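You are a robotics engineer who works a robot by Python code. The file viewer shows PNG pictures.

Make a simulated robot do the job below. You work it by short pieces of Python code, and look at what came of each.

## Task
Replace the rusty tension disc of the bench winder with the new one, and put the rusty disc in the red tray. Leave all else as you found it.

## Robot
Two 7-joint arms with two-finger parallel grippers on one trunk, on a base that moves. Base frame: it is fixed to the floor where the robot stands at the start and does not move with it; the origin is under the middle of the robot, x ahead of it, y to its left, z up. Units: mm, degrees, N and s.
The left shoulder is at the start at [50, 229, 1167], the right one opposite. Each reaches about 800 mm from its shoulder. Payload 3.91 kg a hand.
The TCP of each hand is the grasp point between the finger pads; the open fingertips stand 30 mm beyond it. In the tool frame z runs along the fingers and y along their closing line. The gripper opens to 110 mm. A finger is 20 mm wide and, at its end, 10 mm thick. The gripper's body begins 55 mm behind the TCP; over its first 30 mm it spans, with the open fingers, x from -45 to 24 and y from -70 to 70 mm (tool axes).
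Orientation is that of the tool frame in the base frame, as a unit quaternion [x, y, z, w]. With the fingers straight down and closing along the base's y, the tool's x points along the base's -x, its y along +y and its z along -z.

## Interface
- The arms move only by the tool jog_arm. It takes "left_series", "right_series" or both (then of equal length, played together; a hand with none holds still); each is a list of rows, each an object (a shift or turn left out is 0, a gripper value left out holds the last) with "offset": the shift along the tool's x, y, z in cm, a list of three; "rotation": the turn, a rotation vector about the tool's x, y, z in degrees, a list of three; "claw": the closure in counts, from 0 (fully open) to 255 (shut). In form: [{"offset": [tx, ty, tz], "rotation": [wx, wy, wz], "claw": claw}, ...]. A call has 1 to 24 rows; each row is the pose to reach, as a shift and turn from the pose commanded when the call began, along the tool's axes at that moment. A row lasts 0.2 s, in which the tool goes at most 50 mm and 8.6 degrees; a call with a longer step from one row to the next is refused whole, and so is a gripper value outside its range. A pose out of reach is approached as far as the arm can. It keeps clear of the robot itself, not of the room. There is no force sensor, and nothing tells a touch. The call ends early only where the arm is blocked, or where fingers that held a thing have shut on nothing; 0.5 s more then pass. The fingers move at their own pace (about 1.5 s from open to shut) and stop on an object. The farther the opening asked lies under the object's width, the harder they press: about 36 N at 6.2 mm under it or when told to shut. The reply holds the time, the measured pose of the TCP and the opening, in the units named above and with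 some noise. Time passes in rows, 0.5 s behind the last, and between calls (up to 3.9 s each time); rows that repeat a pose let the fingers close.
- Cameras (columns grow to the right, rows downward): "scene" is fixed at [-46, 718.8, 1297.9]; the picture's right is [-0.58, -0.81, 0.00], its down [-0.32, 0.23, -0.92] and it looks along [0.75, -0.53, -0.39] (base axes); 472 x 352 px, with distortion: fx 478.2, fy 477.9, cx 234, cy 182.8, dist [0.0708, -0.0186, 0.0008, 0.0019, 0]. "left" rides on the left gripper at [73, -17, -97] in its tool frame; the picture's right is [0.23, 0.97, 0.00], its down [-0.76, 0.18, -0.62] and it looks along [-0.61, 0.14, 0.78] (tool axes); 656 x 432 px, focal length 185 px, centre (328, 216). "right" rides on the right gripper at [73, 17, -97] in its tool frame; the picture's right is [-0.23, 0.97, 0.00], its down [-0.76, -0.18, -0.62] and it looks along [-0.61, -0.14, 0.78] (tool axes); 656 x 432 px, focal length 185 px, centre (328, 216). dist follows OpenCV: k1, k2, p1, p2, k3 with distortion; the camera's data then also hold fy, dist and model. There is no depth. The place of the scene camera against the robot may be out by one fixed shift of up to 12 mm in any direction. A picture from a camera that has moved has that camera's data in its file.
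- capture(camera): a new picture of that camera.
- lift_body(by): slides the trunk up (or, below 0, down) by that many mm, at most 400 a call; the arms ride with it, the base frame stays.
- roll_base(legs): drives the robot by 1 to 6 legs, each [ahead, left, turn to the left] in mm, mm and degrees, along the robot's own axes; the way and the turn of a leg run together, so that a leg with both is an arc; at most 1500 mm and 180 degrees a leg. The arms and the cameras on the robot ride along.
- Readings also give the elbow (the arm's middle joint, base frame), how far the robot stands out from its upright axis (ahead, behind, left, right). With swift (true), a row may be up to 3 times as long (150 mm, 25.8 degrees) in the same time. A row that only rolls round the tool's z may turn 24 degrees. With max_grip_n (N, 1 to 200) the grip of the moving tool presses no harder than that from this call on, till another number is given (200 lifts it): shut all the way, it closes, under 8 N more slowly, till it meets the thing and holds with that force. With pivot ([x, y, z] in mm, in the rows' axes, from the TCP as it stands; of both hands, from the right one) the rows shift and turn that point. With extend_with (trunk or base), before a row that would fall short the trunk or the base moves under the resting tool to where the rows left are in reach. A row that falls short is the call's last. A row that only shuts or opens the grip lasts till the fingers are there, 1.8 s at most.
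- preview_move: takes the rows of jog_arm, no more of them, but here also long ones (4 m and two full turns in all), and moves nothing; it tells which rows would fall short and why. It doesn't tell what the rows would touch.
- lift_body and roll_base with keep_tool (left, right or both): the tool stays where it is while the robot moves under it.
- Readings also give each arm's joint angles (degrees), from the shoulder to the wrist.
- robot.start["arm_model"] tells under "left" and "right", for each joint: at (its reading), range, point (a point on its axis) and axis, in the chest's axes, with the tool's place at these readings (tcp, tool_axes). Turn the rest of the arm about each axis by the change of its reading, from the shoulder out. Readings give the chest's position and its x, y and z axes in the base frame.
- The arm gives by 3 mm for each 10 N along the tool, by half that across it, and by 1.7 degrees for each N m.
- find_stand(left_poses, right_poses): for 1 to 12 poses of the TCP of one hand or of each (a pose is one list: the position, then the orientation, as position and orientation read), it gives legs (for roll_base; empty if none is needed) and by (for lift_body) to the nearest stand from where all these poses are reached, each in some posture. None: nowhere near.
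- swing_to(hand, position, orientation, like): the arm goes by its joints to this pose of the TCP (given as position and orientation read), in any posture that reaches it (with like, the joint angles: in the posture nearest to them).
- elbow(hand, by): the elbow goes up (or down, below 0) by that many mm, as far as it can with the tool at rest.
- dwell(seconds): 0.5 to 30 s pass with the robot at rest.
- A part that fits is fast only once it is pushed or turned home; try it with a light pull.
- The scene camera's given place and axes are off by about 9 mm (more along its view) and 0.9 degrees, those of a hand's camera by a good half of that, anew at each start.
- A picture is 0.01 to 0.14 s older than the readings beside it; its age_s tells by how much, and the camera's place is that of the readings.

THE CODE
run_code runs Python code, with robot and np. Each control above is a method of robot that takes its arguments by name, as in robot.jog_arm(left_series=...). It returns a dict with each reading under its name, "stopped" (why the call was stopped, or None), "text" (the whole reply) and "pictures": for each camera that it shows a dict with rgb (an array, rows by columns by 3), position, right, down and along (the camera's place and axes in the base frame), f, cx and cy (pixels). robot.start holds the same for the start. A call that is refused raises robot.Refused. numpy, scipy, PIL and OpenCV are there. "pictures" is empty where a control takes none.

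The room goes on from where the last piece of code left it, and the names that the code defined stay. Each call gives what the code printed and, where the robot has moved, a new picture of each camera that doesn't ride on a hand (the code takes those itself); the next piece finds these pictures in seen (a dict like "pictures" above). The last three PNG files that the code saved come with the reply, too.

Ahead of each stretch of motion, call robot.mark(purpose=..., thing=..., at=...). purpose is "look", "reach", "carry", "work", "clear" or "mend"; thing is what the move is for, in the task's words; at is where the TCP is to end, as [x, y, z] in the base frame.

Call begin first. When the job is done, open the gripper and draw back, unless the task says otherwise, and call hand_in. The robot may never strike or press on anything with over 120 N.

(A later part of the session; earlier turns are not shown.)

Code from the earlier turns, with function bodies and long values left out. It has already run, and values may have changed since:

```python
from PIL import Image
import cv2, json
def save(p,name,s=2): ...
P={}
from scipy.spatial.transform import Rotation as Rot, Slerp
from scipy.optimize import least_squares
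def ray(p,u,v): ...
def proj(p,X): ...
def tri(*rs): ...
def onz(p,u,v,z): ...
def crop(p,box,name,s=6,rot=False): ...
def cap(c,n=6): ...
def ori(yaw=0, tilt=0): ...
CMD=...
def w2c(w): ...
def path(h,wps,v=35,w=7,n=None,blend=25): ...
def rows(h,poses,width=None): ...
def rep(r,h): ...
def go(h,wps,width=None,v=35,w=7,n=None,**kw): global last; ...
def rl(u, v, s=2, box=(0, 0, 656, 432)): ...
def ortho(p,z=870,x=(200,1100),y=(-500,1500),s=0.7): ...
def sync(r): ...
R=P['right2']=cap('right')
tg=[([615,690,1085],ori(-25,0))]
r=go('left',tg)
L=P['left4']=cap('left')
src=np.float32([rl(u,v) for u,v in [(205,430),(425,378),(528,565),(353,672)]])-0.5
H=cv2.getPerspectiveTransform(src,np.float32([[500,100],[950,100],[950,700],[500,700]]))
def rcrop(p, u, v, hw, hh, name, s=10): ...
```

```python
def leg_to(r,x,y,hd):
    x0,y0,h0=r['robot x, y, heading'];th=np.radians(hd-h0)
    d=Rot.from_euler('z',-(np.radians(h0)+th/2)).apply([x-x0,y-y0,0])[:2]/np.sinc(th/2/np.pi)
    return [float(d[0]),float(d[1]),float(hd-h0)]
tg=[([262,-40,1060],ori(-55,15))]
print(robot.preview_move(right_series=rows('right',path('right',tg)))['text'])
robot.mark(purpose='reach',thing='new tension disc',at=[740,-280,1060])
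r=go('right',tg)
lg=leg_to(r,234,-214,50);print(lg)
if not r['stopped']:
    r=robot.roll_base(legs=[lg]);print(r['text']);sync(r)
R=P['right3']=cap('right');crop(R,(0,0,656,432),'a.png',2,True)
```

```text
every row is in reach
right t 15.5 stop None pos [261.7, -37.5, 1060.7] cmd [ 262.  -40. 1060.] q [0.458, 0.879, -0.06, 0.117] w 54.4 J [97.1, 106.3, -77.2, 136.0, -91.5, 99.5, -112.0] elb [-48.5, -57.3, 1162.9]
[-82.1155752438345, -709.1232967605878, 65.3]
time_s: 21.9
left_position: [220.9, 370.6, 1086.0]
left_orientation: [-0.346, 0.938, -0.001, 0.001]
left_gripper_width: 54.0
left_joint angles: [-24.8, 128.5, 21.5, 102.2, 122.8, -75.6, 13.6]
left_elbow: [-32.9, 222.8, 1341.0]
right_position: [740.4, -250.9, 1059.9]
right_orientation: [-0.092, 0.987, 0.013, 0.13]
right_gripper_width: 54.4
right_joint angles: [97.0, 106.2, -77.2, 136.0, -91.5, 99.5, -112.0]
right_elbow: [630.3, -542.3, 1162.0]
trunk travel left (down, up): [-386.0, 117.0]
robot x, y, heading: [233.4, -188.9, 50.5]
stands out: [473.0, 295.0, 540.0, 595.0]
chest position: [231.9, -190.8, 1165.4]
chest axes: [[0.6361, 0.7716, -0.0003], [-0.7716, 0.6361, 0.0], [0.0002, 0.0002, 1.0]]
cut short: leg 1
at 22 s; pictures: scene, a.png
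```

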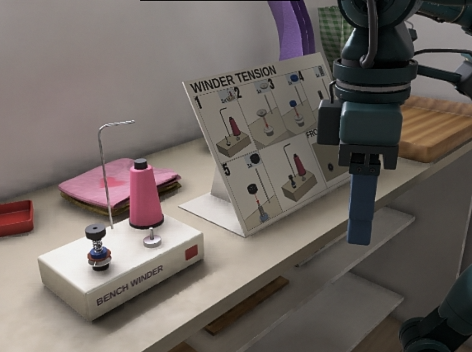

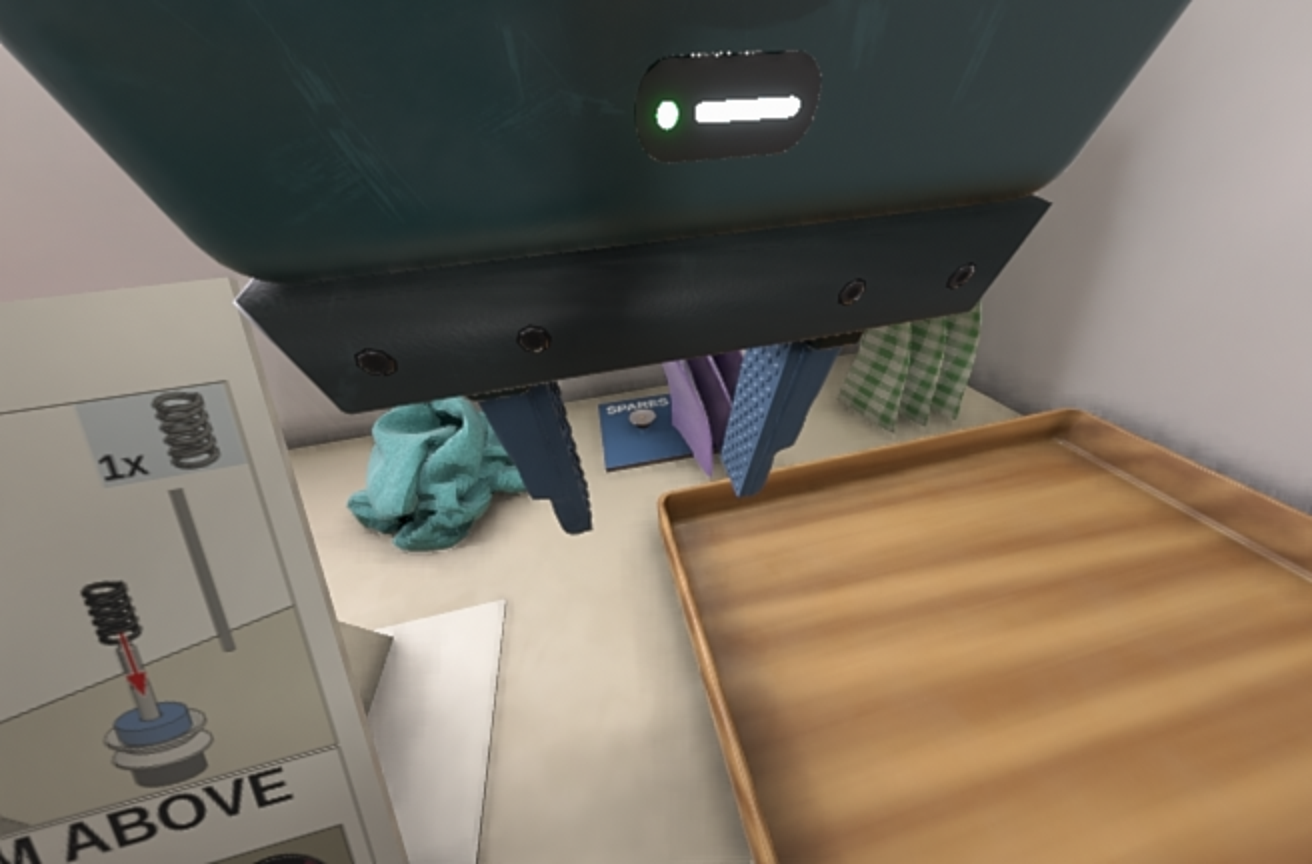

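```python
print(r['stopped'])
S=P['scene3']=cap('scene',10)
d=np.abs(S['rgb']/S['rgb'][200:300,0:300].mean()-P['scene1']['rgb']/P['scene1']['rgb'][200:300,0:300].mean())*400
Image.fromarray(np.hstack([S['rgb'],np.clip(d,0,255)]).astype(np.uint8)).resize((1888,704),Image.BICUBIC).save('a.png')
print(rcrop(R,680,420,50,40,'b.png',12))
L4=P['left4'];bx=(56, 274, 136, 334)
print('disc',tri(ray(R,*rl(642,416)),ray(L4,*rl(490,345,14,bx))),onz(R,*rl(642,416),870))
print('card corner',tri(ray(R,*rl(607,469)),ray(P['right1'],*rl(545,575,12,(351,172,451,252)))))
print('cloth near bottom',tri(ray(R,*rl(712,477)),ray(L4,*rl(1025,570,14,bx))))
print('cloth far bottom',tri(ray(R,*rl(672,425)),ray(L4,*rl(558,385,14,bx))))
print('sign top right',tri(ray(R,*rl(229,278)),ray(S,320,52.5)))
crop(L4,(0,260,130,432),'c.png',6,True)
```

```text
None
(266, 182, 366, 262)
disc (array([1038.4, -231.2,  871.6]), [3.0, 3.0]) [1035.5 -231.3  870. ]
card corner (array([ 974.1, -184.6,  838.4]), [1.5, 1.5])
cloth near bottom (array([ 943.8, -307. ,  850.4]), [5.8, 5.8])
cloth far bottom (array([1037.5, -269.2,  856.6]), [4.5, 4.5])
sign top right (array([ 774.9, -115.1, 1126.1]), [13.9, 13.9])
at 22 s; pictures: a.png, b.png, c.png
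```

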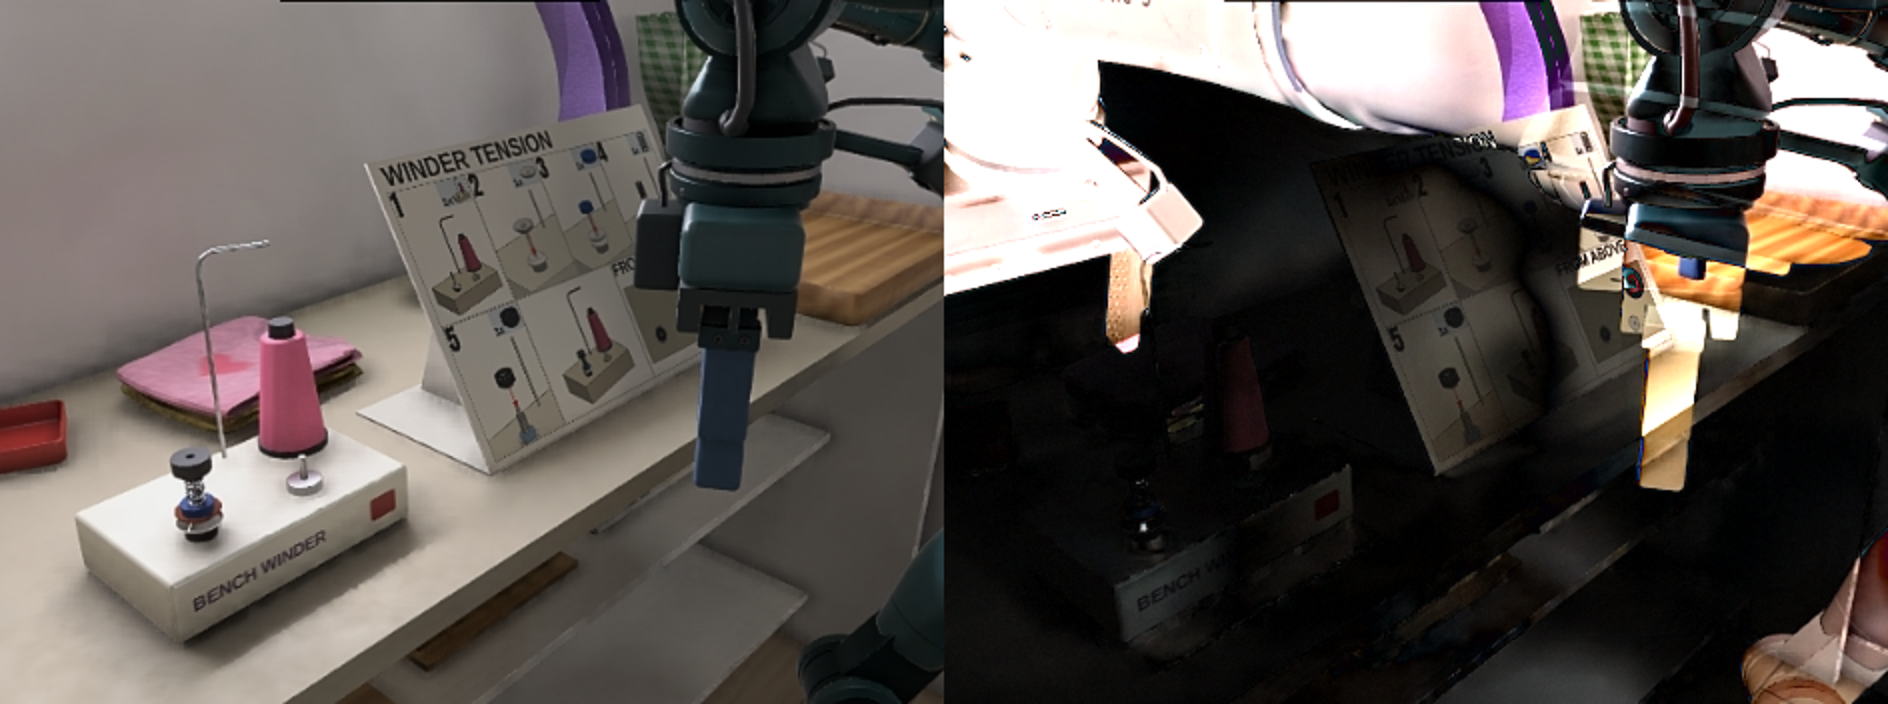

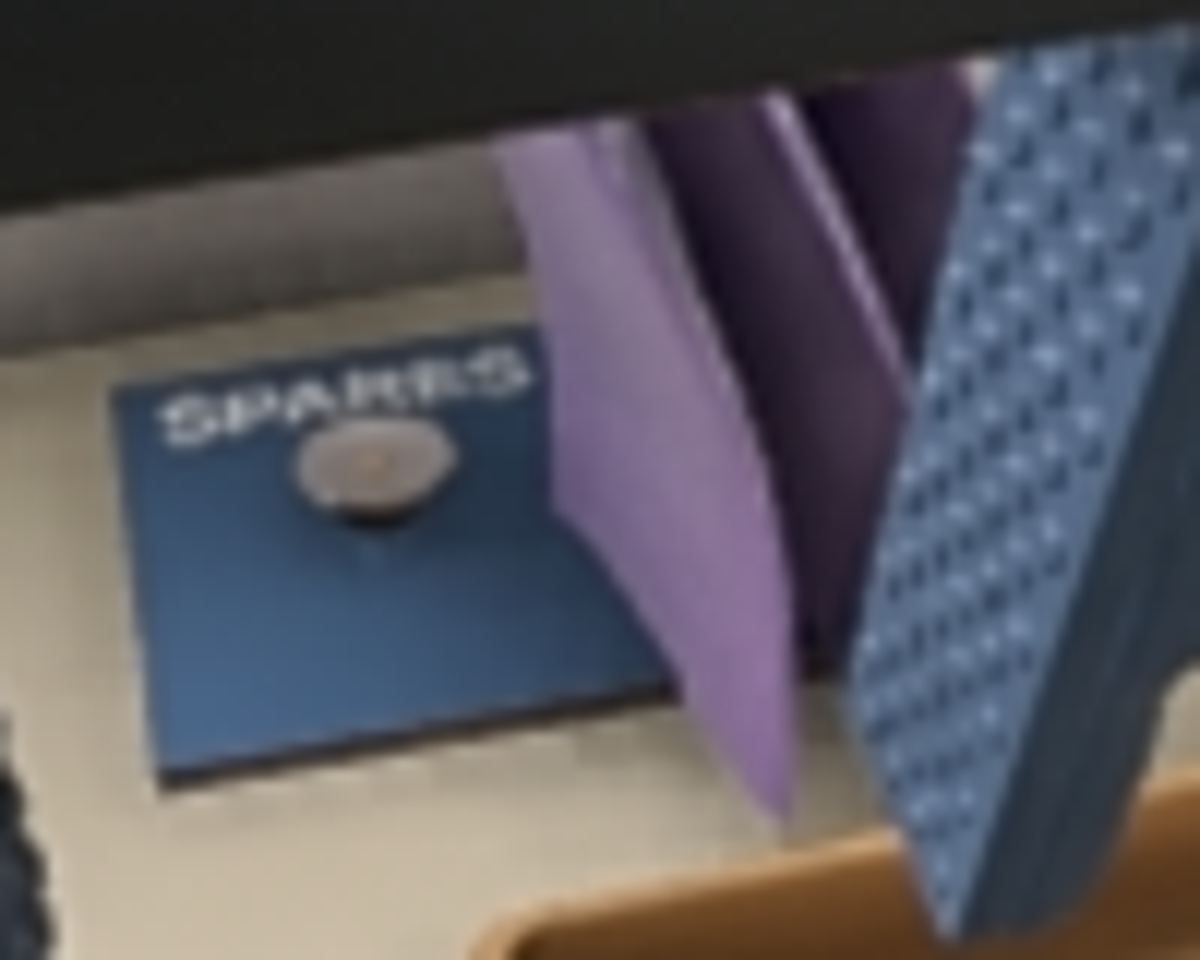

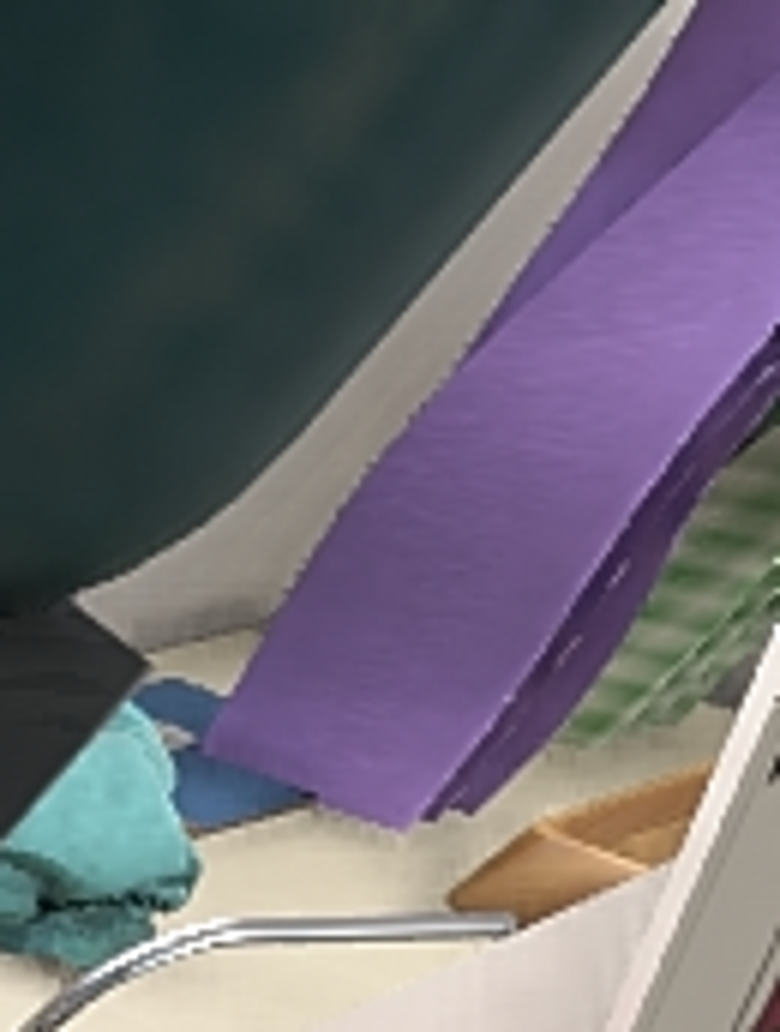

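```python
def nomcam(h):
    s=1 if h=='left' else -1
    pos=np.array([73,-17*s,-97.]);right=np.array([0.2272*s,0.9738,0]);along=np.array([-0.6075,0.1418*s,0.7815])
    along/=np.linalg.norm(along);right-=along*(right@along);right/=np.linalg.norm(right)
    return dict(position=pos,right=right,down=np.cross(along,right),along=along,f=184.6,cx=328.,cy=216.)
def view(p,box,s,lines=(),cam=None,gain=1,gamma=1):
    im=Image.fromarray((255*np.clip(np.asarray(p['rgb'])*gain/255,0,1)**gamma).astype(np.uint8)).crop(box)
    im=np.array(im.resize((im.width*s,im.height*s),Image.BICUBIC).rotate(180))
    for pts,col in lines:
        uv=proj(cam or p,np.array(pts,float));q=np.stack([(box[2]-uv[:,0])*s,(box[3]-uv[:,1])*s],1)-0.5
        cv2.polylines(im,[np.round(q*16).astype(np.int32)],False,col,1,cv2.LINE_AA,4)
    return im
def fingers(w):
    out=[]
    for s in (1,-1):
        y=s*w/2
        out.append(([[10,y,-40],[10,y,30],[-10,y,30],[-10,y,-40]],(255,0,0)))
        out.append(([[10,y,30],[10,y+10*s,30],[10,y+10*s,5]],(255,255,0)))
    out.append(([[24,-60,-55],[24,60,-55]],(0,255,0)))
    return out
Image.fromarray(np.vstack([view(P['left1'],(160,150,490,300),5,fingers(110),nomcam('left'),gamma=.7),view(P['left3'],(160,150,490,300),5,fingers(54),nomcam('left'),gamma=.7)])).save('a.png')
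Image.fromarray(np.vstack([view(P['right0'],(160,140,490,290),5,fingers(110),nomcam('right'),gamma=.7),view(P['right3'],(160,140,490,290),5,fingers(54.4),nomcam('right'),gamma=.7)])).save('b.png')
```

```text
at 22 s; pictures: a.png, b.png
```

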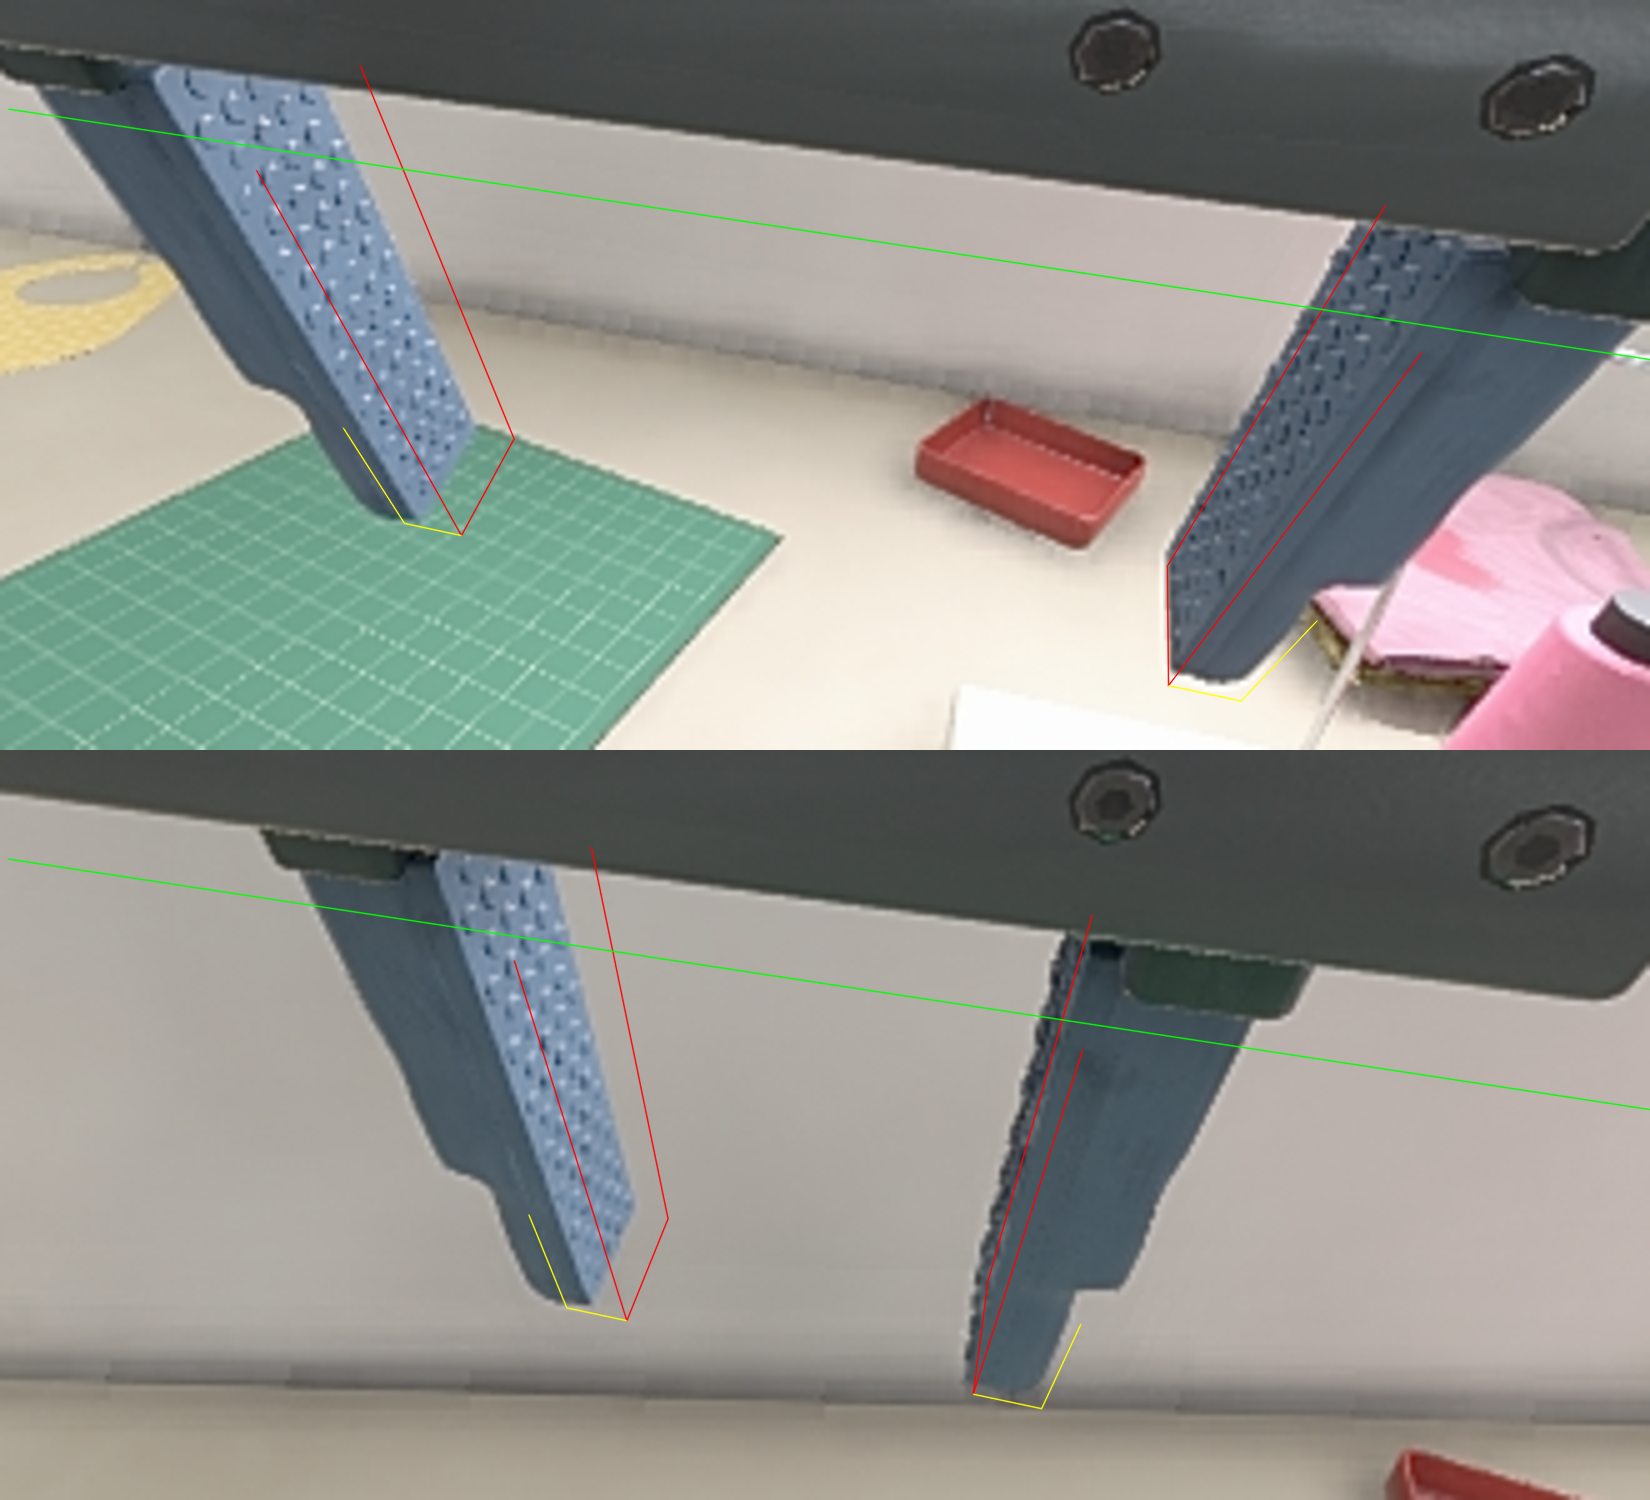

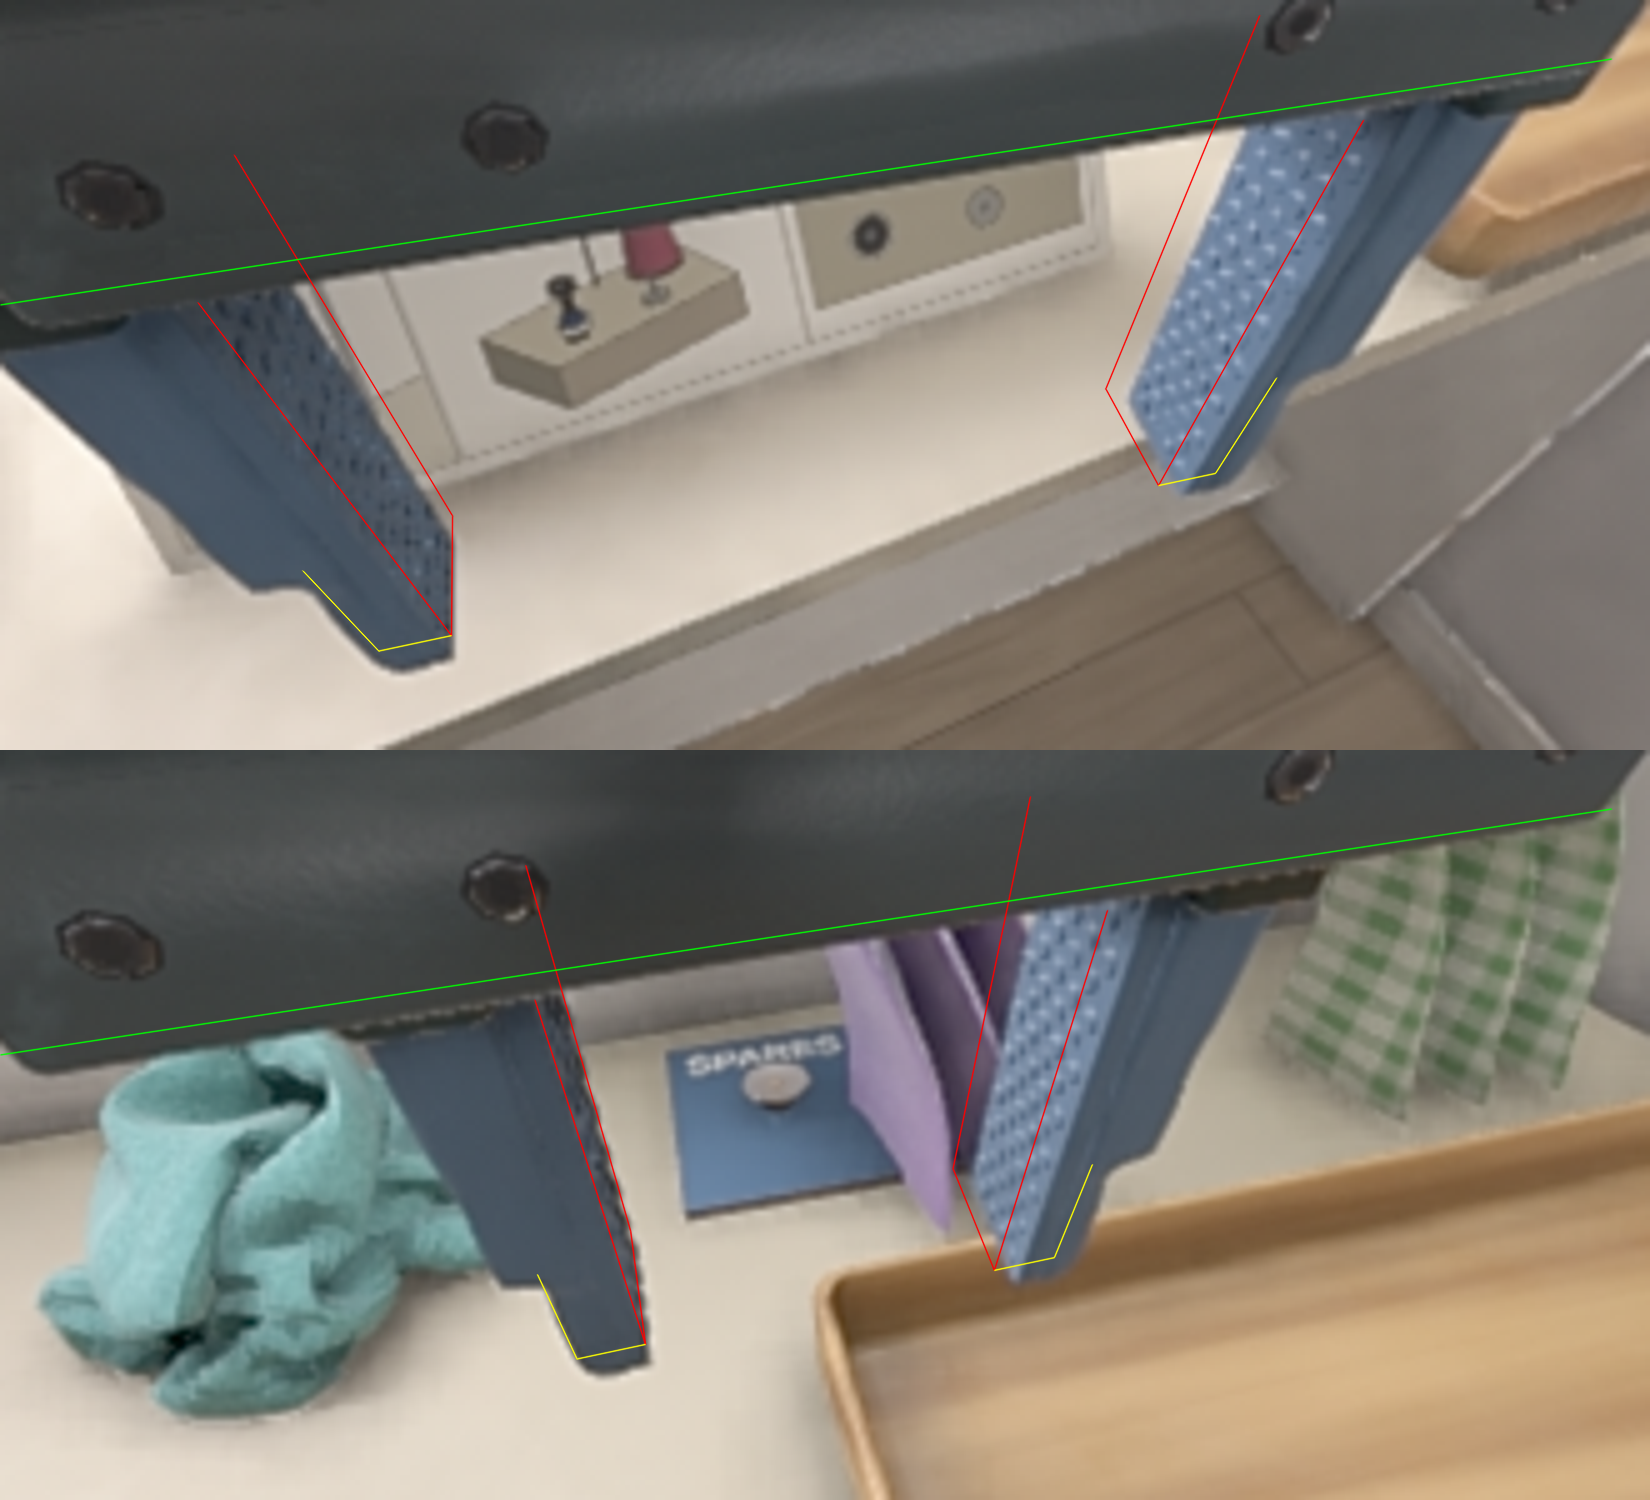

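```python
for i in range(3):
    q=robot.capture(camera='right');print(list(q.keys()),q['pictures']['right']['position'],q['pictures']['right']['along'])
def Mof(p):
    M=np.stack([p['right'],p['down'],p['along']],1);return Rot.from_matrix(M)
NOM={h:nomcam(h) for h in ['left','right']}
def toolpose(p,h):
    Rt=Mof(p)*Mof(NOM[h]).inv(); return np.array(p['position'])-Rt.apply(NOM[h]['position']),Rt
for k in P:
    if k[0]!='s':
        t,Rt=toolpose(P[k],k.rstrip('0123456789'));print(k,t.round(1),Rt.as_quat().round(4))
```

```text
['stopped', 'text', 'taken', 'pictures'] [ 641.2 -251.1 1135.9] [ 0.8026  0.0068 -0.5965]
['stopped', 'text', 'taken', 'pictures'] [ 641.2 -251.1 1135.9] [ 0.8026  0.0068 -0.5965]
['stopped', 'text', 'taken', 'pictures'] [ 641.2 -251.1 1135.9] [ 0.8026  0.0068 -0.5965]
left0 [ 314.2  438.2 1096.2] [-1.0e-04  1.0e+00  1.2e-03  4.0e-04]
right0 [ 413.2   52.7 1074.4] [ 0.e+00  1.e+00 -1.e-04 -0.e+00]
left1 [ 449.6  612.  1110.4] [-0.0943  0.9771  0.016   0.1899]
left2 [ 449.6  611.8 1110.5] [-0.0941  0.9771  0.0162  0.19  ]
right1 [ 520.6 -289.  1101.1] [ 0.0858  0.9816 -0.0145  0.1697]
left3 [ 703.9  921.2 1111.3] [ 0.0369  0.9808 -0.0091  0.1912]
right2 [ 534.1   33.8 1101. ] [ 0.2165  0.9612 -0.0378  0.1669]
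left4 [ 614.9  691.5 1086.9] [ 2.145e-01  9.767e-01 -4.000e-04 -5.000e-04]
right3 [ 738.4 -250.1 1061.2] [-0.0923  0.987   0.012   0.1307]
at 22 s; pictures: none, as the robot has not moved
```

```python
bl=(160,150,490,300);br=(160,140,490,290)
FO=[('left',109.9,1,10,rl(421,521,5,bl)),('left',109.9,1,-10,rl(476,427,5,bl)),('left',109.9,-1,10,rl(1171,671,5,bl)),('left',109.9,-1,-10,rl(1166,553,5,bl)),
('left',54,1,10,rl(591,555,5,bl)),('left',54,1,-10,rl(635,458,5,bl)),('left',54,-1,10,rl(968,633,5,bl)),
('right',110.1,1,10,rl(454,657,5,br)),('right',110.1,1,-10,rl(453,538,5,br)),('right',110.1,-1,10,rl(1183,495,5,br)),('right',110.1,-1,-10,rl(1130,401,5,br)),
('right',54.4,1,10,rl(649,613,5,br)),('right',54.4,-1,10,rl(1017,532,5,br)),('right',54.4,-1,-10,rl(974,435,5,br))]
BO=[('left',0,1,(322,234)),('left',1,1,(438,247)),('left',1,-1,(778,285)),('left',0,-1,(947,302)),('right',0,1,(375,361)),('right',1,1,(533,338)),('right',1,-1,(852,291)),('right',0,-1,(961,275)),
('left',2,1,(319,277)),('left',2,-1,(982,364)),('left',3,1,(222,151)),('left',3,-1,(1101,221)),('right',2,1,(345,413)),('right',2,-1,(975,310)),('right',3,1,(235,303)),('right',3,-1,(1051,204))]
h2=lambda u,v:(u/2,v/2);h3=lambda u,v:(u/3,v/3)
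W={'kc':dict(right1=rl(240,750),right2=rl(665,573),right0=h2(631,485),left0=h2(180,461),scene0=h3(991,501)),
'sc':dict(right1=rl(346,697),right2=rl(705,537),right0=h2(586,497),left0=h2(127,457),scene0=h3(1036,485)),
'cc':dict(right1=rl(362,623),right2=rl(701,484),left0=h2(81,494),scene0=h3(1033,423)),
'foot':dict(right1=rl(443,541),right3=rl(505,601)),
'sbr':dict(right1=rl(467,689),right2=rl(755,532)),
'sp4':dict(right1=rl(256,482),right2=rl(633,384),right3=rl(111,612)),
'spi':dict(right1=rl(288,391),right3=rl(185,430)),
'blue4':dict(right1=rl(282,538),right3=rl(153,724),right2=rl(655,423)),
'button':dict(right0=h2(1092,309),left0=h2(574,450),left1=rl(992,782),scene0=h3(575,757)),
'conetop':dict(right0=rl(128,210,5,(490,100,656,300)),left1=rl(993,510),left4=rl(1092,411),scene0=h3(421,482)),
'knob':dict(left0=rl(838,158,4,(250,190,560,310)),left1=rl(466,463,9,(170,70,310,190)),left4=rl(980,631),scene0=(95,228)),
'mat1':dict(left0=(444,216),left1=rl(465,680)),
'mat2':dict(left0=(540.5,241),left1=rl(260,531)),
'mat3':dict(left1=rl(645,479),left3=rl(898,744),left4=rl(593,482)),
'mat4':dict(left2=rl(489,422),left3=rl(513,648),left4=rl(272,522)),
'footL':dict(left1=rl(1009,602),left4=rl(961,421),scene0=h3(535,620)),
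'wireb':dict(left1=rl(851,574),left4=rl(899,501),scene0=h3(336,686)),
'wiree':dict(left2=rl(1047,423),left4=rl(1223,308),scene0=h3(404,364)),
'signbl':dict(left4=rl(1158,579),scene0=h3(735,712)),
'ndisc':dict(right3=rl(374,462,12,(266,182,366,262)),left4=rl(490,345,14,(56,274,136,334))),
}
def adj(p,x):
    M=Mof(p);q=dict(p);q['position']=np.array(p['position'])+M.apply(x[:3]);A=(M*Rot.from_rotvec(x[3:6],degrees=True)).as_matrix()
    q['right'],q['down'],q['along']=A.T;return q
cn=lambda k:k.rstrip('0123456789')
def BA():
    global CAL,WX,GAP
    names=list(W);X0=[tri(*[ray(P[k],*uv) for k,uv in W[n].items()])[0] for n in names]
    x0=np.r_[np.zeros(18),2,[24,45,-62,24,22,-62,24,60,-55,24,60,-75],np.ravel(X0)]
    def res(x,pr=False):
        C=dict(left=x[:6],right=x[6:12],scene=x[12:18]);out=[]
        for c in C: out+=list(C[c]/np.array([4,4,4,.4,.4,.4])/(2 if c=='scene' else 1))
        N={h:adj(NOM[h],C[h]) for h in NOM}
        for h,w,s,xx,uv in FO:
            e=proj(N[h],[xx,s*(w/2+x[18]),30])-uv;out+=list(e/0.5)
            if pr:print('f',e.round(1),end=' ')
        B=x[19:31].reshape(4,3)
        for h,i,s,uv in BO:
            e=proj(N[h],B[i]*[1,s,1])-rl(*uv);out+=list(e/0.8)
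            if pr:print('b',e.round(1),end=' ')
        A={k:adj(P[k],C[cn(k)]) for k in set(k for n in names for k in W[n])}
        for n,X in zip(names,x[31:].reshape(-1,3)):
            es=[proj(A[k],X)-uv for k,uv in W[n].items()];out+=list(np.ravel(es)/0.6)
            if pr:print('\n',n,X.round(1),np.round(es,1).tolist(),end='')
        return np.array(out)
    s=least_squares(res,x0,loss='soft_l1',f_scale=1.5);x=s.x;res(x,True)
    sd=np.sqrt(np.diag(np.linalg.inv(s.jac.T@s.jac)))
    CAL=dict(left=x[:6],right=x[6:12],scene=x[12:18]);GAP=x[18];WX=dict(zip(names,x[31:].reshape(-1,3)))
    print('\n',x[:18].reshape(3,6).round(2),'\n',sd[:18].reshape(3,6).round(2),x[18:31].round(1))
BA()
```

```text
f [ 0.  -0.4] f [-0.2  0.3] f [ 0.2 -0.3] f [-0.2  0.4] f [ 0.2 -0.4] f [0.2 0.8] f [-0.2  0.1] f [-0.1 -0.5] f [-0.3 -0. ] f [ 0.3 -0.1] f [0.8 0.5] f [ 0.  -0.6] f [-0.3 -0.1] f [-0.1  1. ] b [-0.3  0.3] b [-0.3  0.1] b [-0.3  0.4] b [-0.3 -0.1] b [-0.4 -0.2] b [-0.2 -0.3] b [-0.2 -0.2] b [-0.3  0.1] b [ 1.5 -0.2] b [0.6 0.3] b [-0.1 -0.9] b [-0.1 -0.1] b [ 0.7 -0.1] b [ 2.1 -0.1] b [-0.2  0.7] b [-0.4  0.3] 
 kc [621.1 -21.5 897.3] [[0.2, 0.6], [-0.6, -0.3], [0.5, -0.0], [0.0, -0.1], [0.3, 0.2]]
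 sc [629.  -76.8 894.8] [[0.2, 0.3], [-0.4, 0.2], [0.2, -0.3], [0.1, -0.3], [-0.0, -0.1]]
 cc [654.5 -97.4 931.4] [[0.1, 0.2], [-0.4, -0.4], [-0.1, 0.6], [-0.1, 0.5]]
 foot [ 811.1 -110.9  849.5] [[0.0, 0.0], [-0.0, -0.0]]
 sbr [ 621.3 -143.8  856.4] [[0.1, 0.3], [-0.3, -0.4]]
 sp4 [ 711.2  -68.2 1032. ] [[-0.5, -0.1], [0.4, 0.1], [0.1, 0.0]]
 spi [ 744.5  -98.  1078. ] [[-0.1, -0.2], [0.0, 0.1]]
 blue4 [690.8 -72.3 996.8] [[-1.0, 0.4], [0.2, -0.1], [1.0, -0.3]]
 button [531.8 390.1 879.3] [[0.1, 0.4], [0.1, 0.2], [-0.0, -0.1], [0.0, 0.3]]
 conetop [ 630.4  419.6 1016. ] [[0.1, -0.5], [-0.9, 0.4], [0.3, 0.2], [-0.1, 0.3]]
 knob [544.2 534.6 968.7] [[0.6, 0.2], [-0.3, 0.2], [0.1, 0.0], [0.3, 0.3]]
 mat1 [446.2 740.7 857.1] [[-0.1, 0.1], [0.1, -0.0]]
 mat2 [ 463.5 1030.7  861.7] [[0.1, -0.0], [-0.1, -0.1]]
 mat3 [747.1 724.9 855.7] [[-0.4, 0.7], [0.4, -0.6], [-0.2, 0.4]]
 mat4 [ 764.7 1023.4  856.6] [[-0.0, 1.0], [0.2, 0.1], [-0.3, -0.4]]
 footL [738.7 299.7 853.2] [[-0.5, -0.2], [0.4, -0.3], [-0.4, -0.3]]
 wireb [642.5 476.6 905.1] [[0.1, -0.1], [0.2, -0.1], [0.2, -0.3]]
 wiree [ 630.9  422.3 1083.9] [[-0.6, 0.5], [0.2, -0.8], [-0.4, -0.5]]
 signbl [548.  269.4 858.1] [[0.2, -0.3], [0.2, -0.4]]
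 ndisc [1027.8 -231.1  876.4] [[0.0, 0.0], [-0.0, -0.0]]
 [[-2.59 -3.88  3.47 -0.5  -0.31  0.5 ]
 [ 2.15  2.84 -0.2   0.1  -0.1   0.54]
 [ 4.39  3.74 -3.56 -0.87 -0.11  1.07]] 
 [[0.22 0.37 0.72 0.13 0.07 0.06]
 [0.26 0.4  0.74 0.15 0.09 0.07]
 [3.8  4.49 2.97 0.29 0.23 0.24]] [  1.8  23.8  46.7 -65.8  23.9  25.6 -65.8  22.9  56.4 -56.8  23.6  55.5
 -76. ]
at 22 s; pictures: none, as the robot has not moved
```

```python
A=lambda k:adj(P[k],CAL[cn(k)])
nt=lambda X:np.array([X[0]*.9826+X[1]*.1857,-X[0]*.1857+X[1]*.9826,X[2]]).round(1)
b3=(266,182,366,262);R3=A('right3')
for n,uv,z in [('wall a',(20,352),855),('wall b',(510,275),855),('card fl',(110,388),859),('card nl',(160,775),859),('card nr',(665,683),859),('disc',(374,462),876),('discL',(295,470),876),('discR',(457,455),876)]:
    X=onz(R3,*rl(*uv,12,b3),z);print(n,X,nt(X))
for uv in [(100,512),(640,526),(1000,536)]:
    X=onz(A('left3'),*rl(*uv),855);print('wall',X,nt(X))
for a,b in [((785,825),(1025,570)),((553,510),(558,385))]:
    X=tri(ray(R3,*rl(*a,12,b3)),ray(A('left4'),*rl(*b,14,bx)));print('cloth',X,nt(X[0]))
X=tri(ray(R3,*rl(229,278)),ray(A('scene3'),320,52.5));print('sign top',X,nt(X[0]))
for tl in (0,10,15):
    print(robot.preview_move(right_series=rows('right',path('right',[([1000,-228,960],ori(10,tl)),([1028-27*np.sin(np.radians(tl)),-231,902],None)])))['text'])
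```

```text
wall a [1119.9 -141.8  855. ] [1074.1 -347.3  855. ]
wall b [1139.1 -265.5  855. ] [1070.  -472.4  855. ]
card fl [1093.3 -167.2  859. ] [1043.2 -367.3  859. ]
card nl [ 954.5 -188.2  859. ] [ 902.9 -362.2  859. ]
card nr [ 969.8 -285.3  859. ] [ 899.9 -460.4  859. ]
disc [1028.3 -231.   876. ] [ 967.5 -417.9  876. ]
discL [1027.7 -214.4  876. ] [ 970.  -401.5  876. ]
discR [1028.5 -248.6  876. ] [ 964.4 -435.3  876. ]
wall [ 824.9 1507.4  855. ] [1090.5 1328.   855. ]
wall [927.3 944.3 855. ] [1086.5  755.7  855. ]
wall [1009.8  483.5  855. ] [1082.   287.6  855. ]
cloth (array([ 933.7, -302.7,  855.9]), [1.5, 1.5]) [ 861.2 -470.8  855.9]
cloth (array([1026.7, -268. ,  862.2]), [0.9, 0.9]) [ 959.1 -454.   862.2]
sign top (array([ 769.2, -119.6, 1116.2]), [0.4, 0.4]) [ 733.6 -260.4 1116.2]
every row is in reach
every row is in reach
every row is in reach
at 22 s; pictures: scene
```

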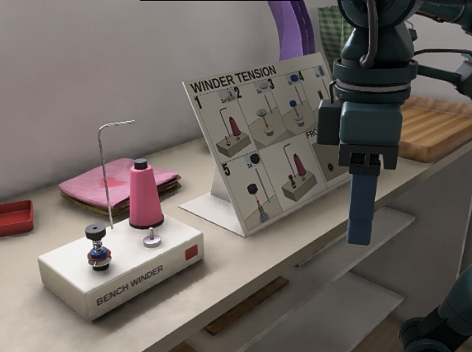

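```python
def grasp_pose(X,Rr,d): return np.array(X,float)-Rr.apply([0,0,30-d])
Rg=ori(-70,15)
print(robot.preview_move(right_series=rows('right',path('right',[([930,-210,990],ori(-45,15)),(grasp_pose([1028,-231,916],Rg,3.5),Rg),(grasp_pose([1028,-231,876],Rg,3.5),Rg)])))['text'])
robot.mark(purpose='reach',thing='new tension disc',at=[930,-210,990])
r=go('right',[([930,-210,990],ori(-45,15))],width=46)
R=P['right4']=cap('right');crop(R,(0,0,656,432),'a.png',2,True)
```

```text
every row is in reach
right t 24.4 stop None pos [929.8, -211.6, 990.5] cmd [ 930. -210.  990.] q [0.379, 0.916, -0.053, 0.121] w 46.4 J [85.3, 77.7, -82.9, 86.7, -105.9, 96.2, -76.8] elb [723.8, -423.1, 1162.3]
at 24 s; pictures: scene, a.png
```

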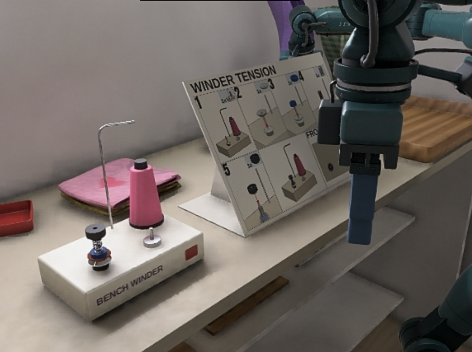

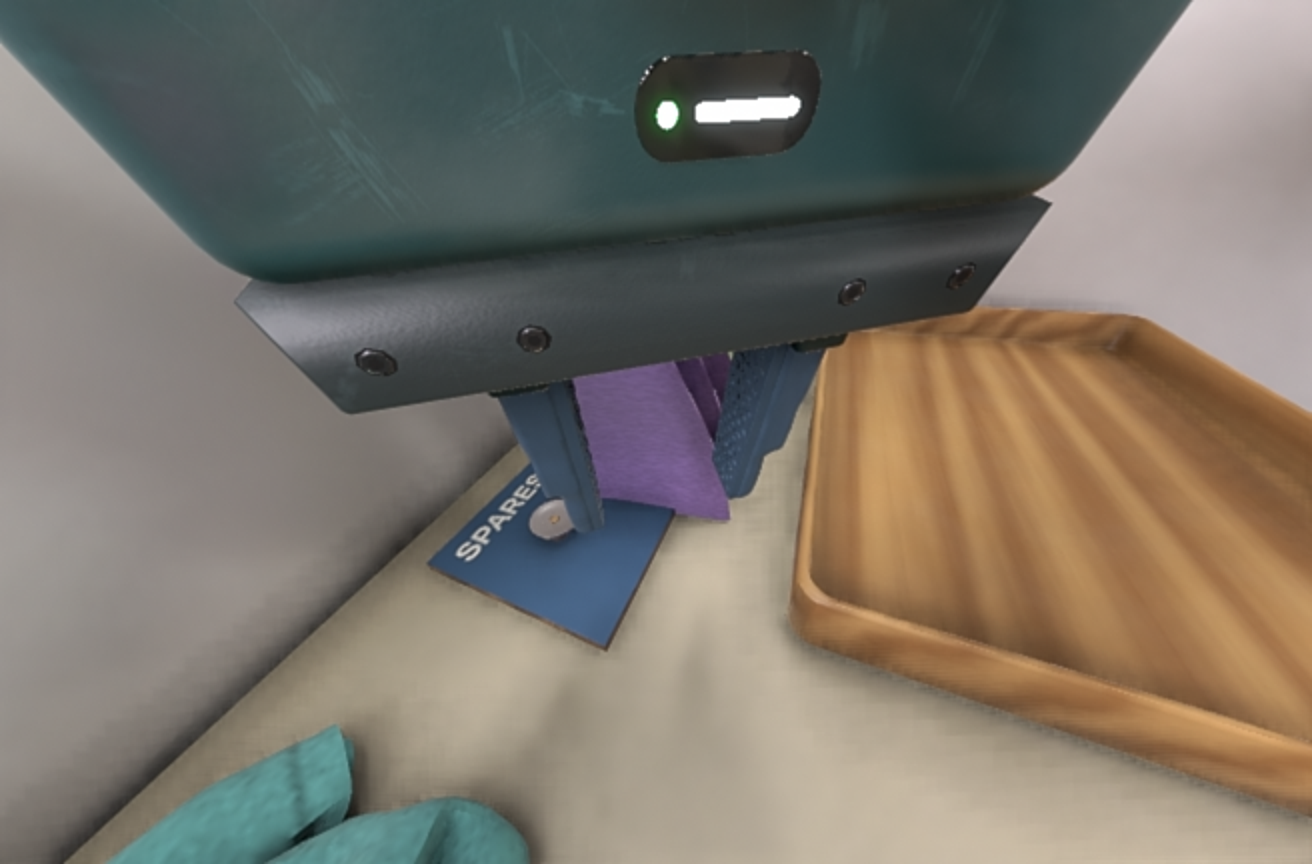

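```python
b4=rcrop(R,580,550,50,40,'a.png',12);print(b4)
R4=A('right4')
print(tri(ray(R3,*rl(374,462,12,b3)),ray(R4,*rl(553,519))))
print(tri(ray(R3,*rl(110,388,12,b3)),ray(R4,*rl(429,564))))
print(tri(ray(R3,*rl(160,778,12,b3)),ray(R4,*rl(607,647))))
# cloth edges: intersect R3's outline with L4's outline
def curve_tri(pa,ca,pb,cb):
    cb=np.array(cb,float);ts=np.linspace(0,len(cb)-1,400)
    rb=[ray(pb,np.interp(t,range(len(cb)),cb[:,0]),np.interp(t,range(len(cb)),cb[:,1])) for t in ts]
    for uv in ca:
        ra=ray(pa,*uv);res=[tri(ra,q) for q in rb];X,e=min(res,key=lambda a:a[1][0]);print(nt(X),e)
bc=(0,260,130,432);L4a=A('left4')
far=[rl(*q,6,bc) for q in [(203,750),(290,580),(380,455),(470,350),(590,170),(697,0)]]
fold=[rl(*q,6,bc) for q in [(203,750),(290,580),(380,455),(470,350),(550,272),(778,65)]]
near=[rl(*q,6,bc) for q in [(402,830),(520,680),(650,480),(778,320)]]
print('far');curve_tri(R3,[rl(*q,12,b3) for q in [(553,500),(545,380),(525,260),(497,140)]],L4a,far)
print('near');curve_tri(R3,[rl(*q,12,b3) for q in [(790,800),(785,550),(720,350),(630,130)]],L4a,near)
crop(P['scene3'],(240,0,360,80),'b.png',8)
```

```text
(316, 117, 416, 197)
(array([1039.4, -230.2,  868. ]), [0.5, 0.5])
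(array([1097.4, -165.8,  855.7]), [0.8, 0.8])
(array([ 959. , -186.5,  853.5]), [0.8, 0.8])
far
[ 960.5 -454.5  863.6] [0.7, 0.7]
[ 969.4 -456.3  887. ] [0.3, 0.3]
[ 977.6 -455.2  912.1] [0.1, 0.1]
[ 984.7 -452.3  936.2] [0.1, 0.1]
near
[ 863.9 -472.9  857.1] [0.0, 0.0]
[ 875.4 -474.9  905.2] [0.1, 0.1]
[ 882.7 -465.3  943.8] [0.1, 0.1]
[ 891.7 -453.3  981.4] [0.0, 0.0]
at 24 s; pictures: a.png, b.png
```

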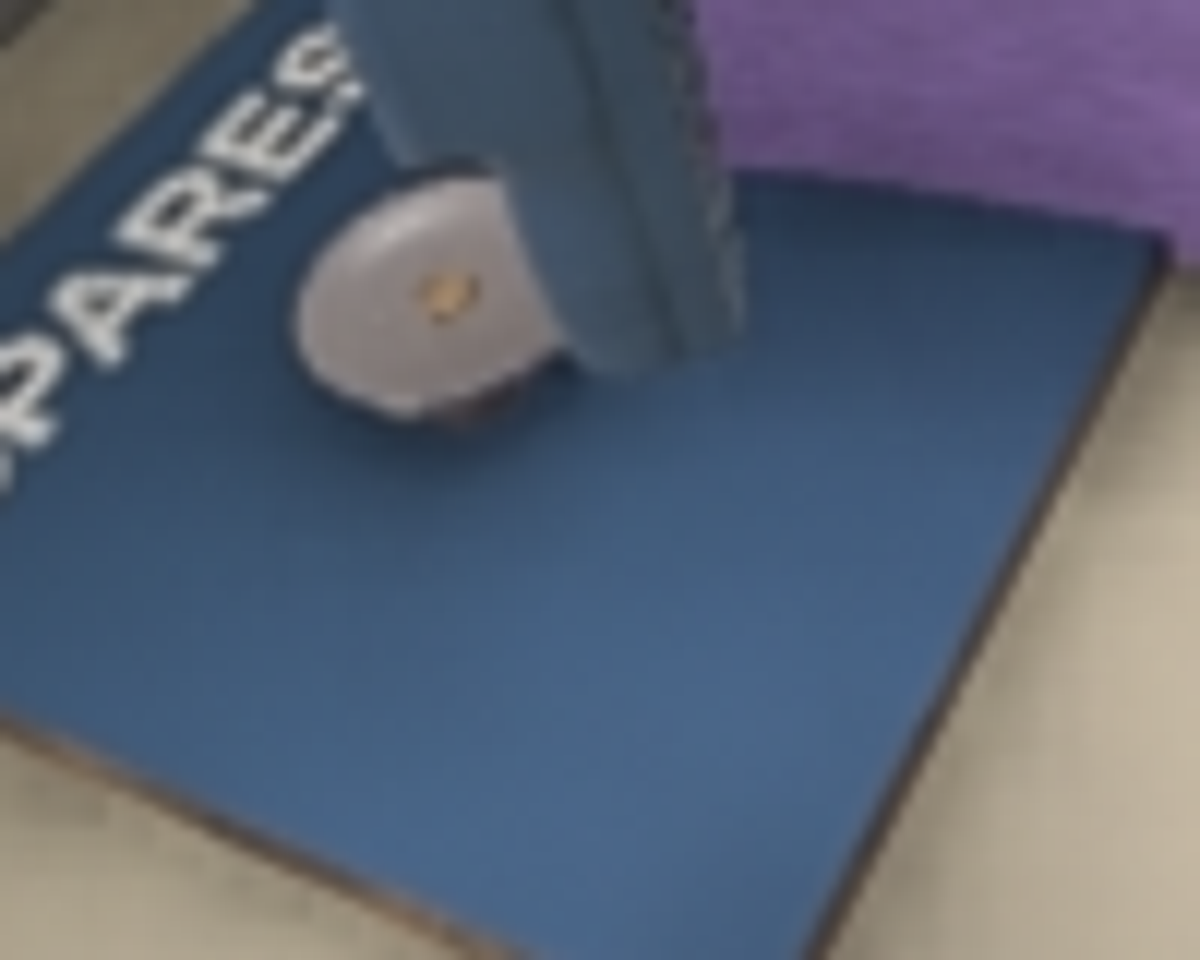

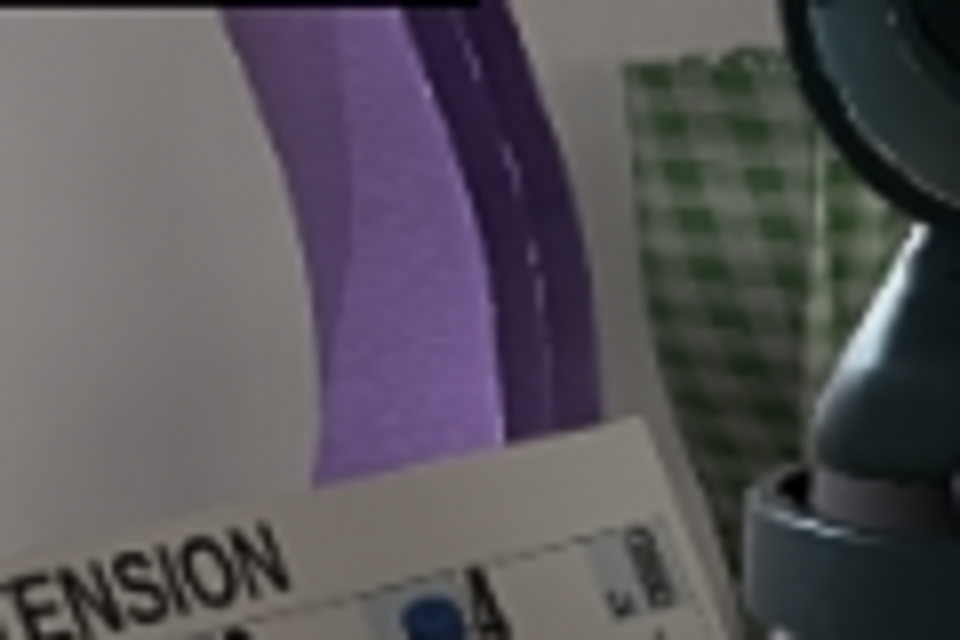

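```python
Rg=ori(-72,22)
pg=grasp_pose([1038,-230,869],Rg,3.5);pre=pg-Rg.apply([0,0,28])
print(robot.preview_move(right_series=rows('right',path('right',[(pre,Rg),(pg,Rg)])))['text'])
robot.mark(purpose='reach',thing='new tension disc',at=pg.tolist())
r=go('right',[([1005,-192,955],ori(-66,21)),(pre,Rg)],v=20,w=5)
R=P['right5']=cap('right',10);crop(R,(0,0,656,432),'a.png',2,True)
b5=rcrop(R,650,530,50,40,'b.png',12);print(b5)
```

```text
every row is in reach
right t 26.5 stop None pos [1031.4, -210.6, 921.2] cmd [1031.7 -210.6  919.5] q [0.575, 0.795, -0.112, 0.156] w 46.4 J [80.2, 52.2, -86.7, 35.0, -111.3, 88.6, -73.4] elb [748.9, -291.0, 1136.7]
(281, 127, 381, 207)
at 26 s; pictures: scene, a.png, b.png
```

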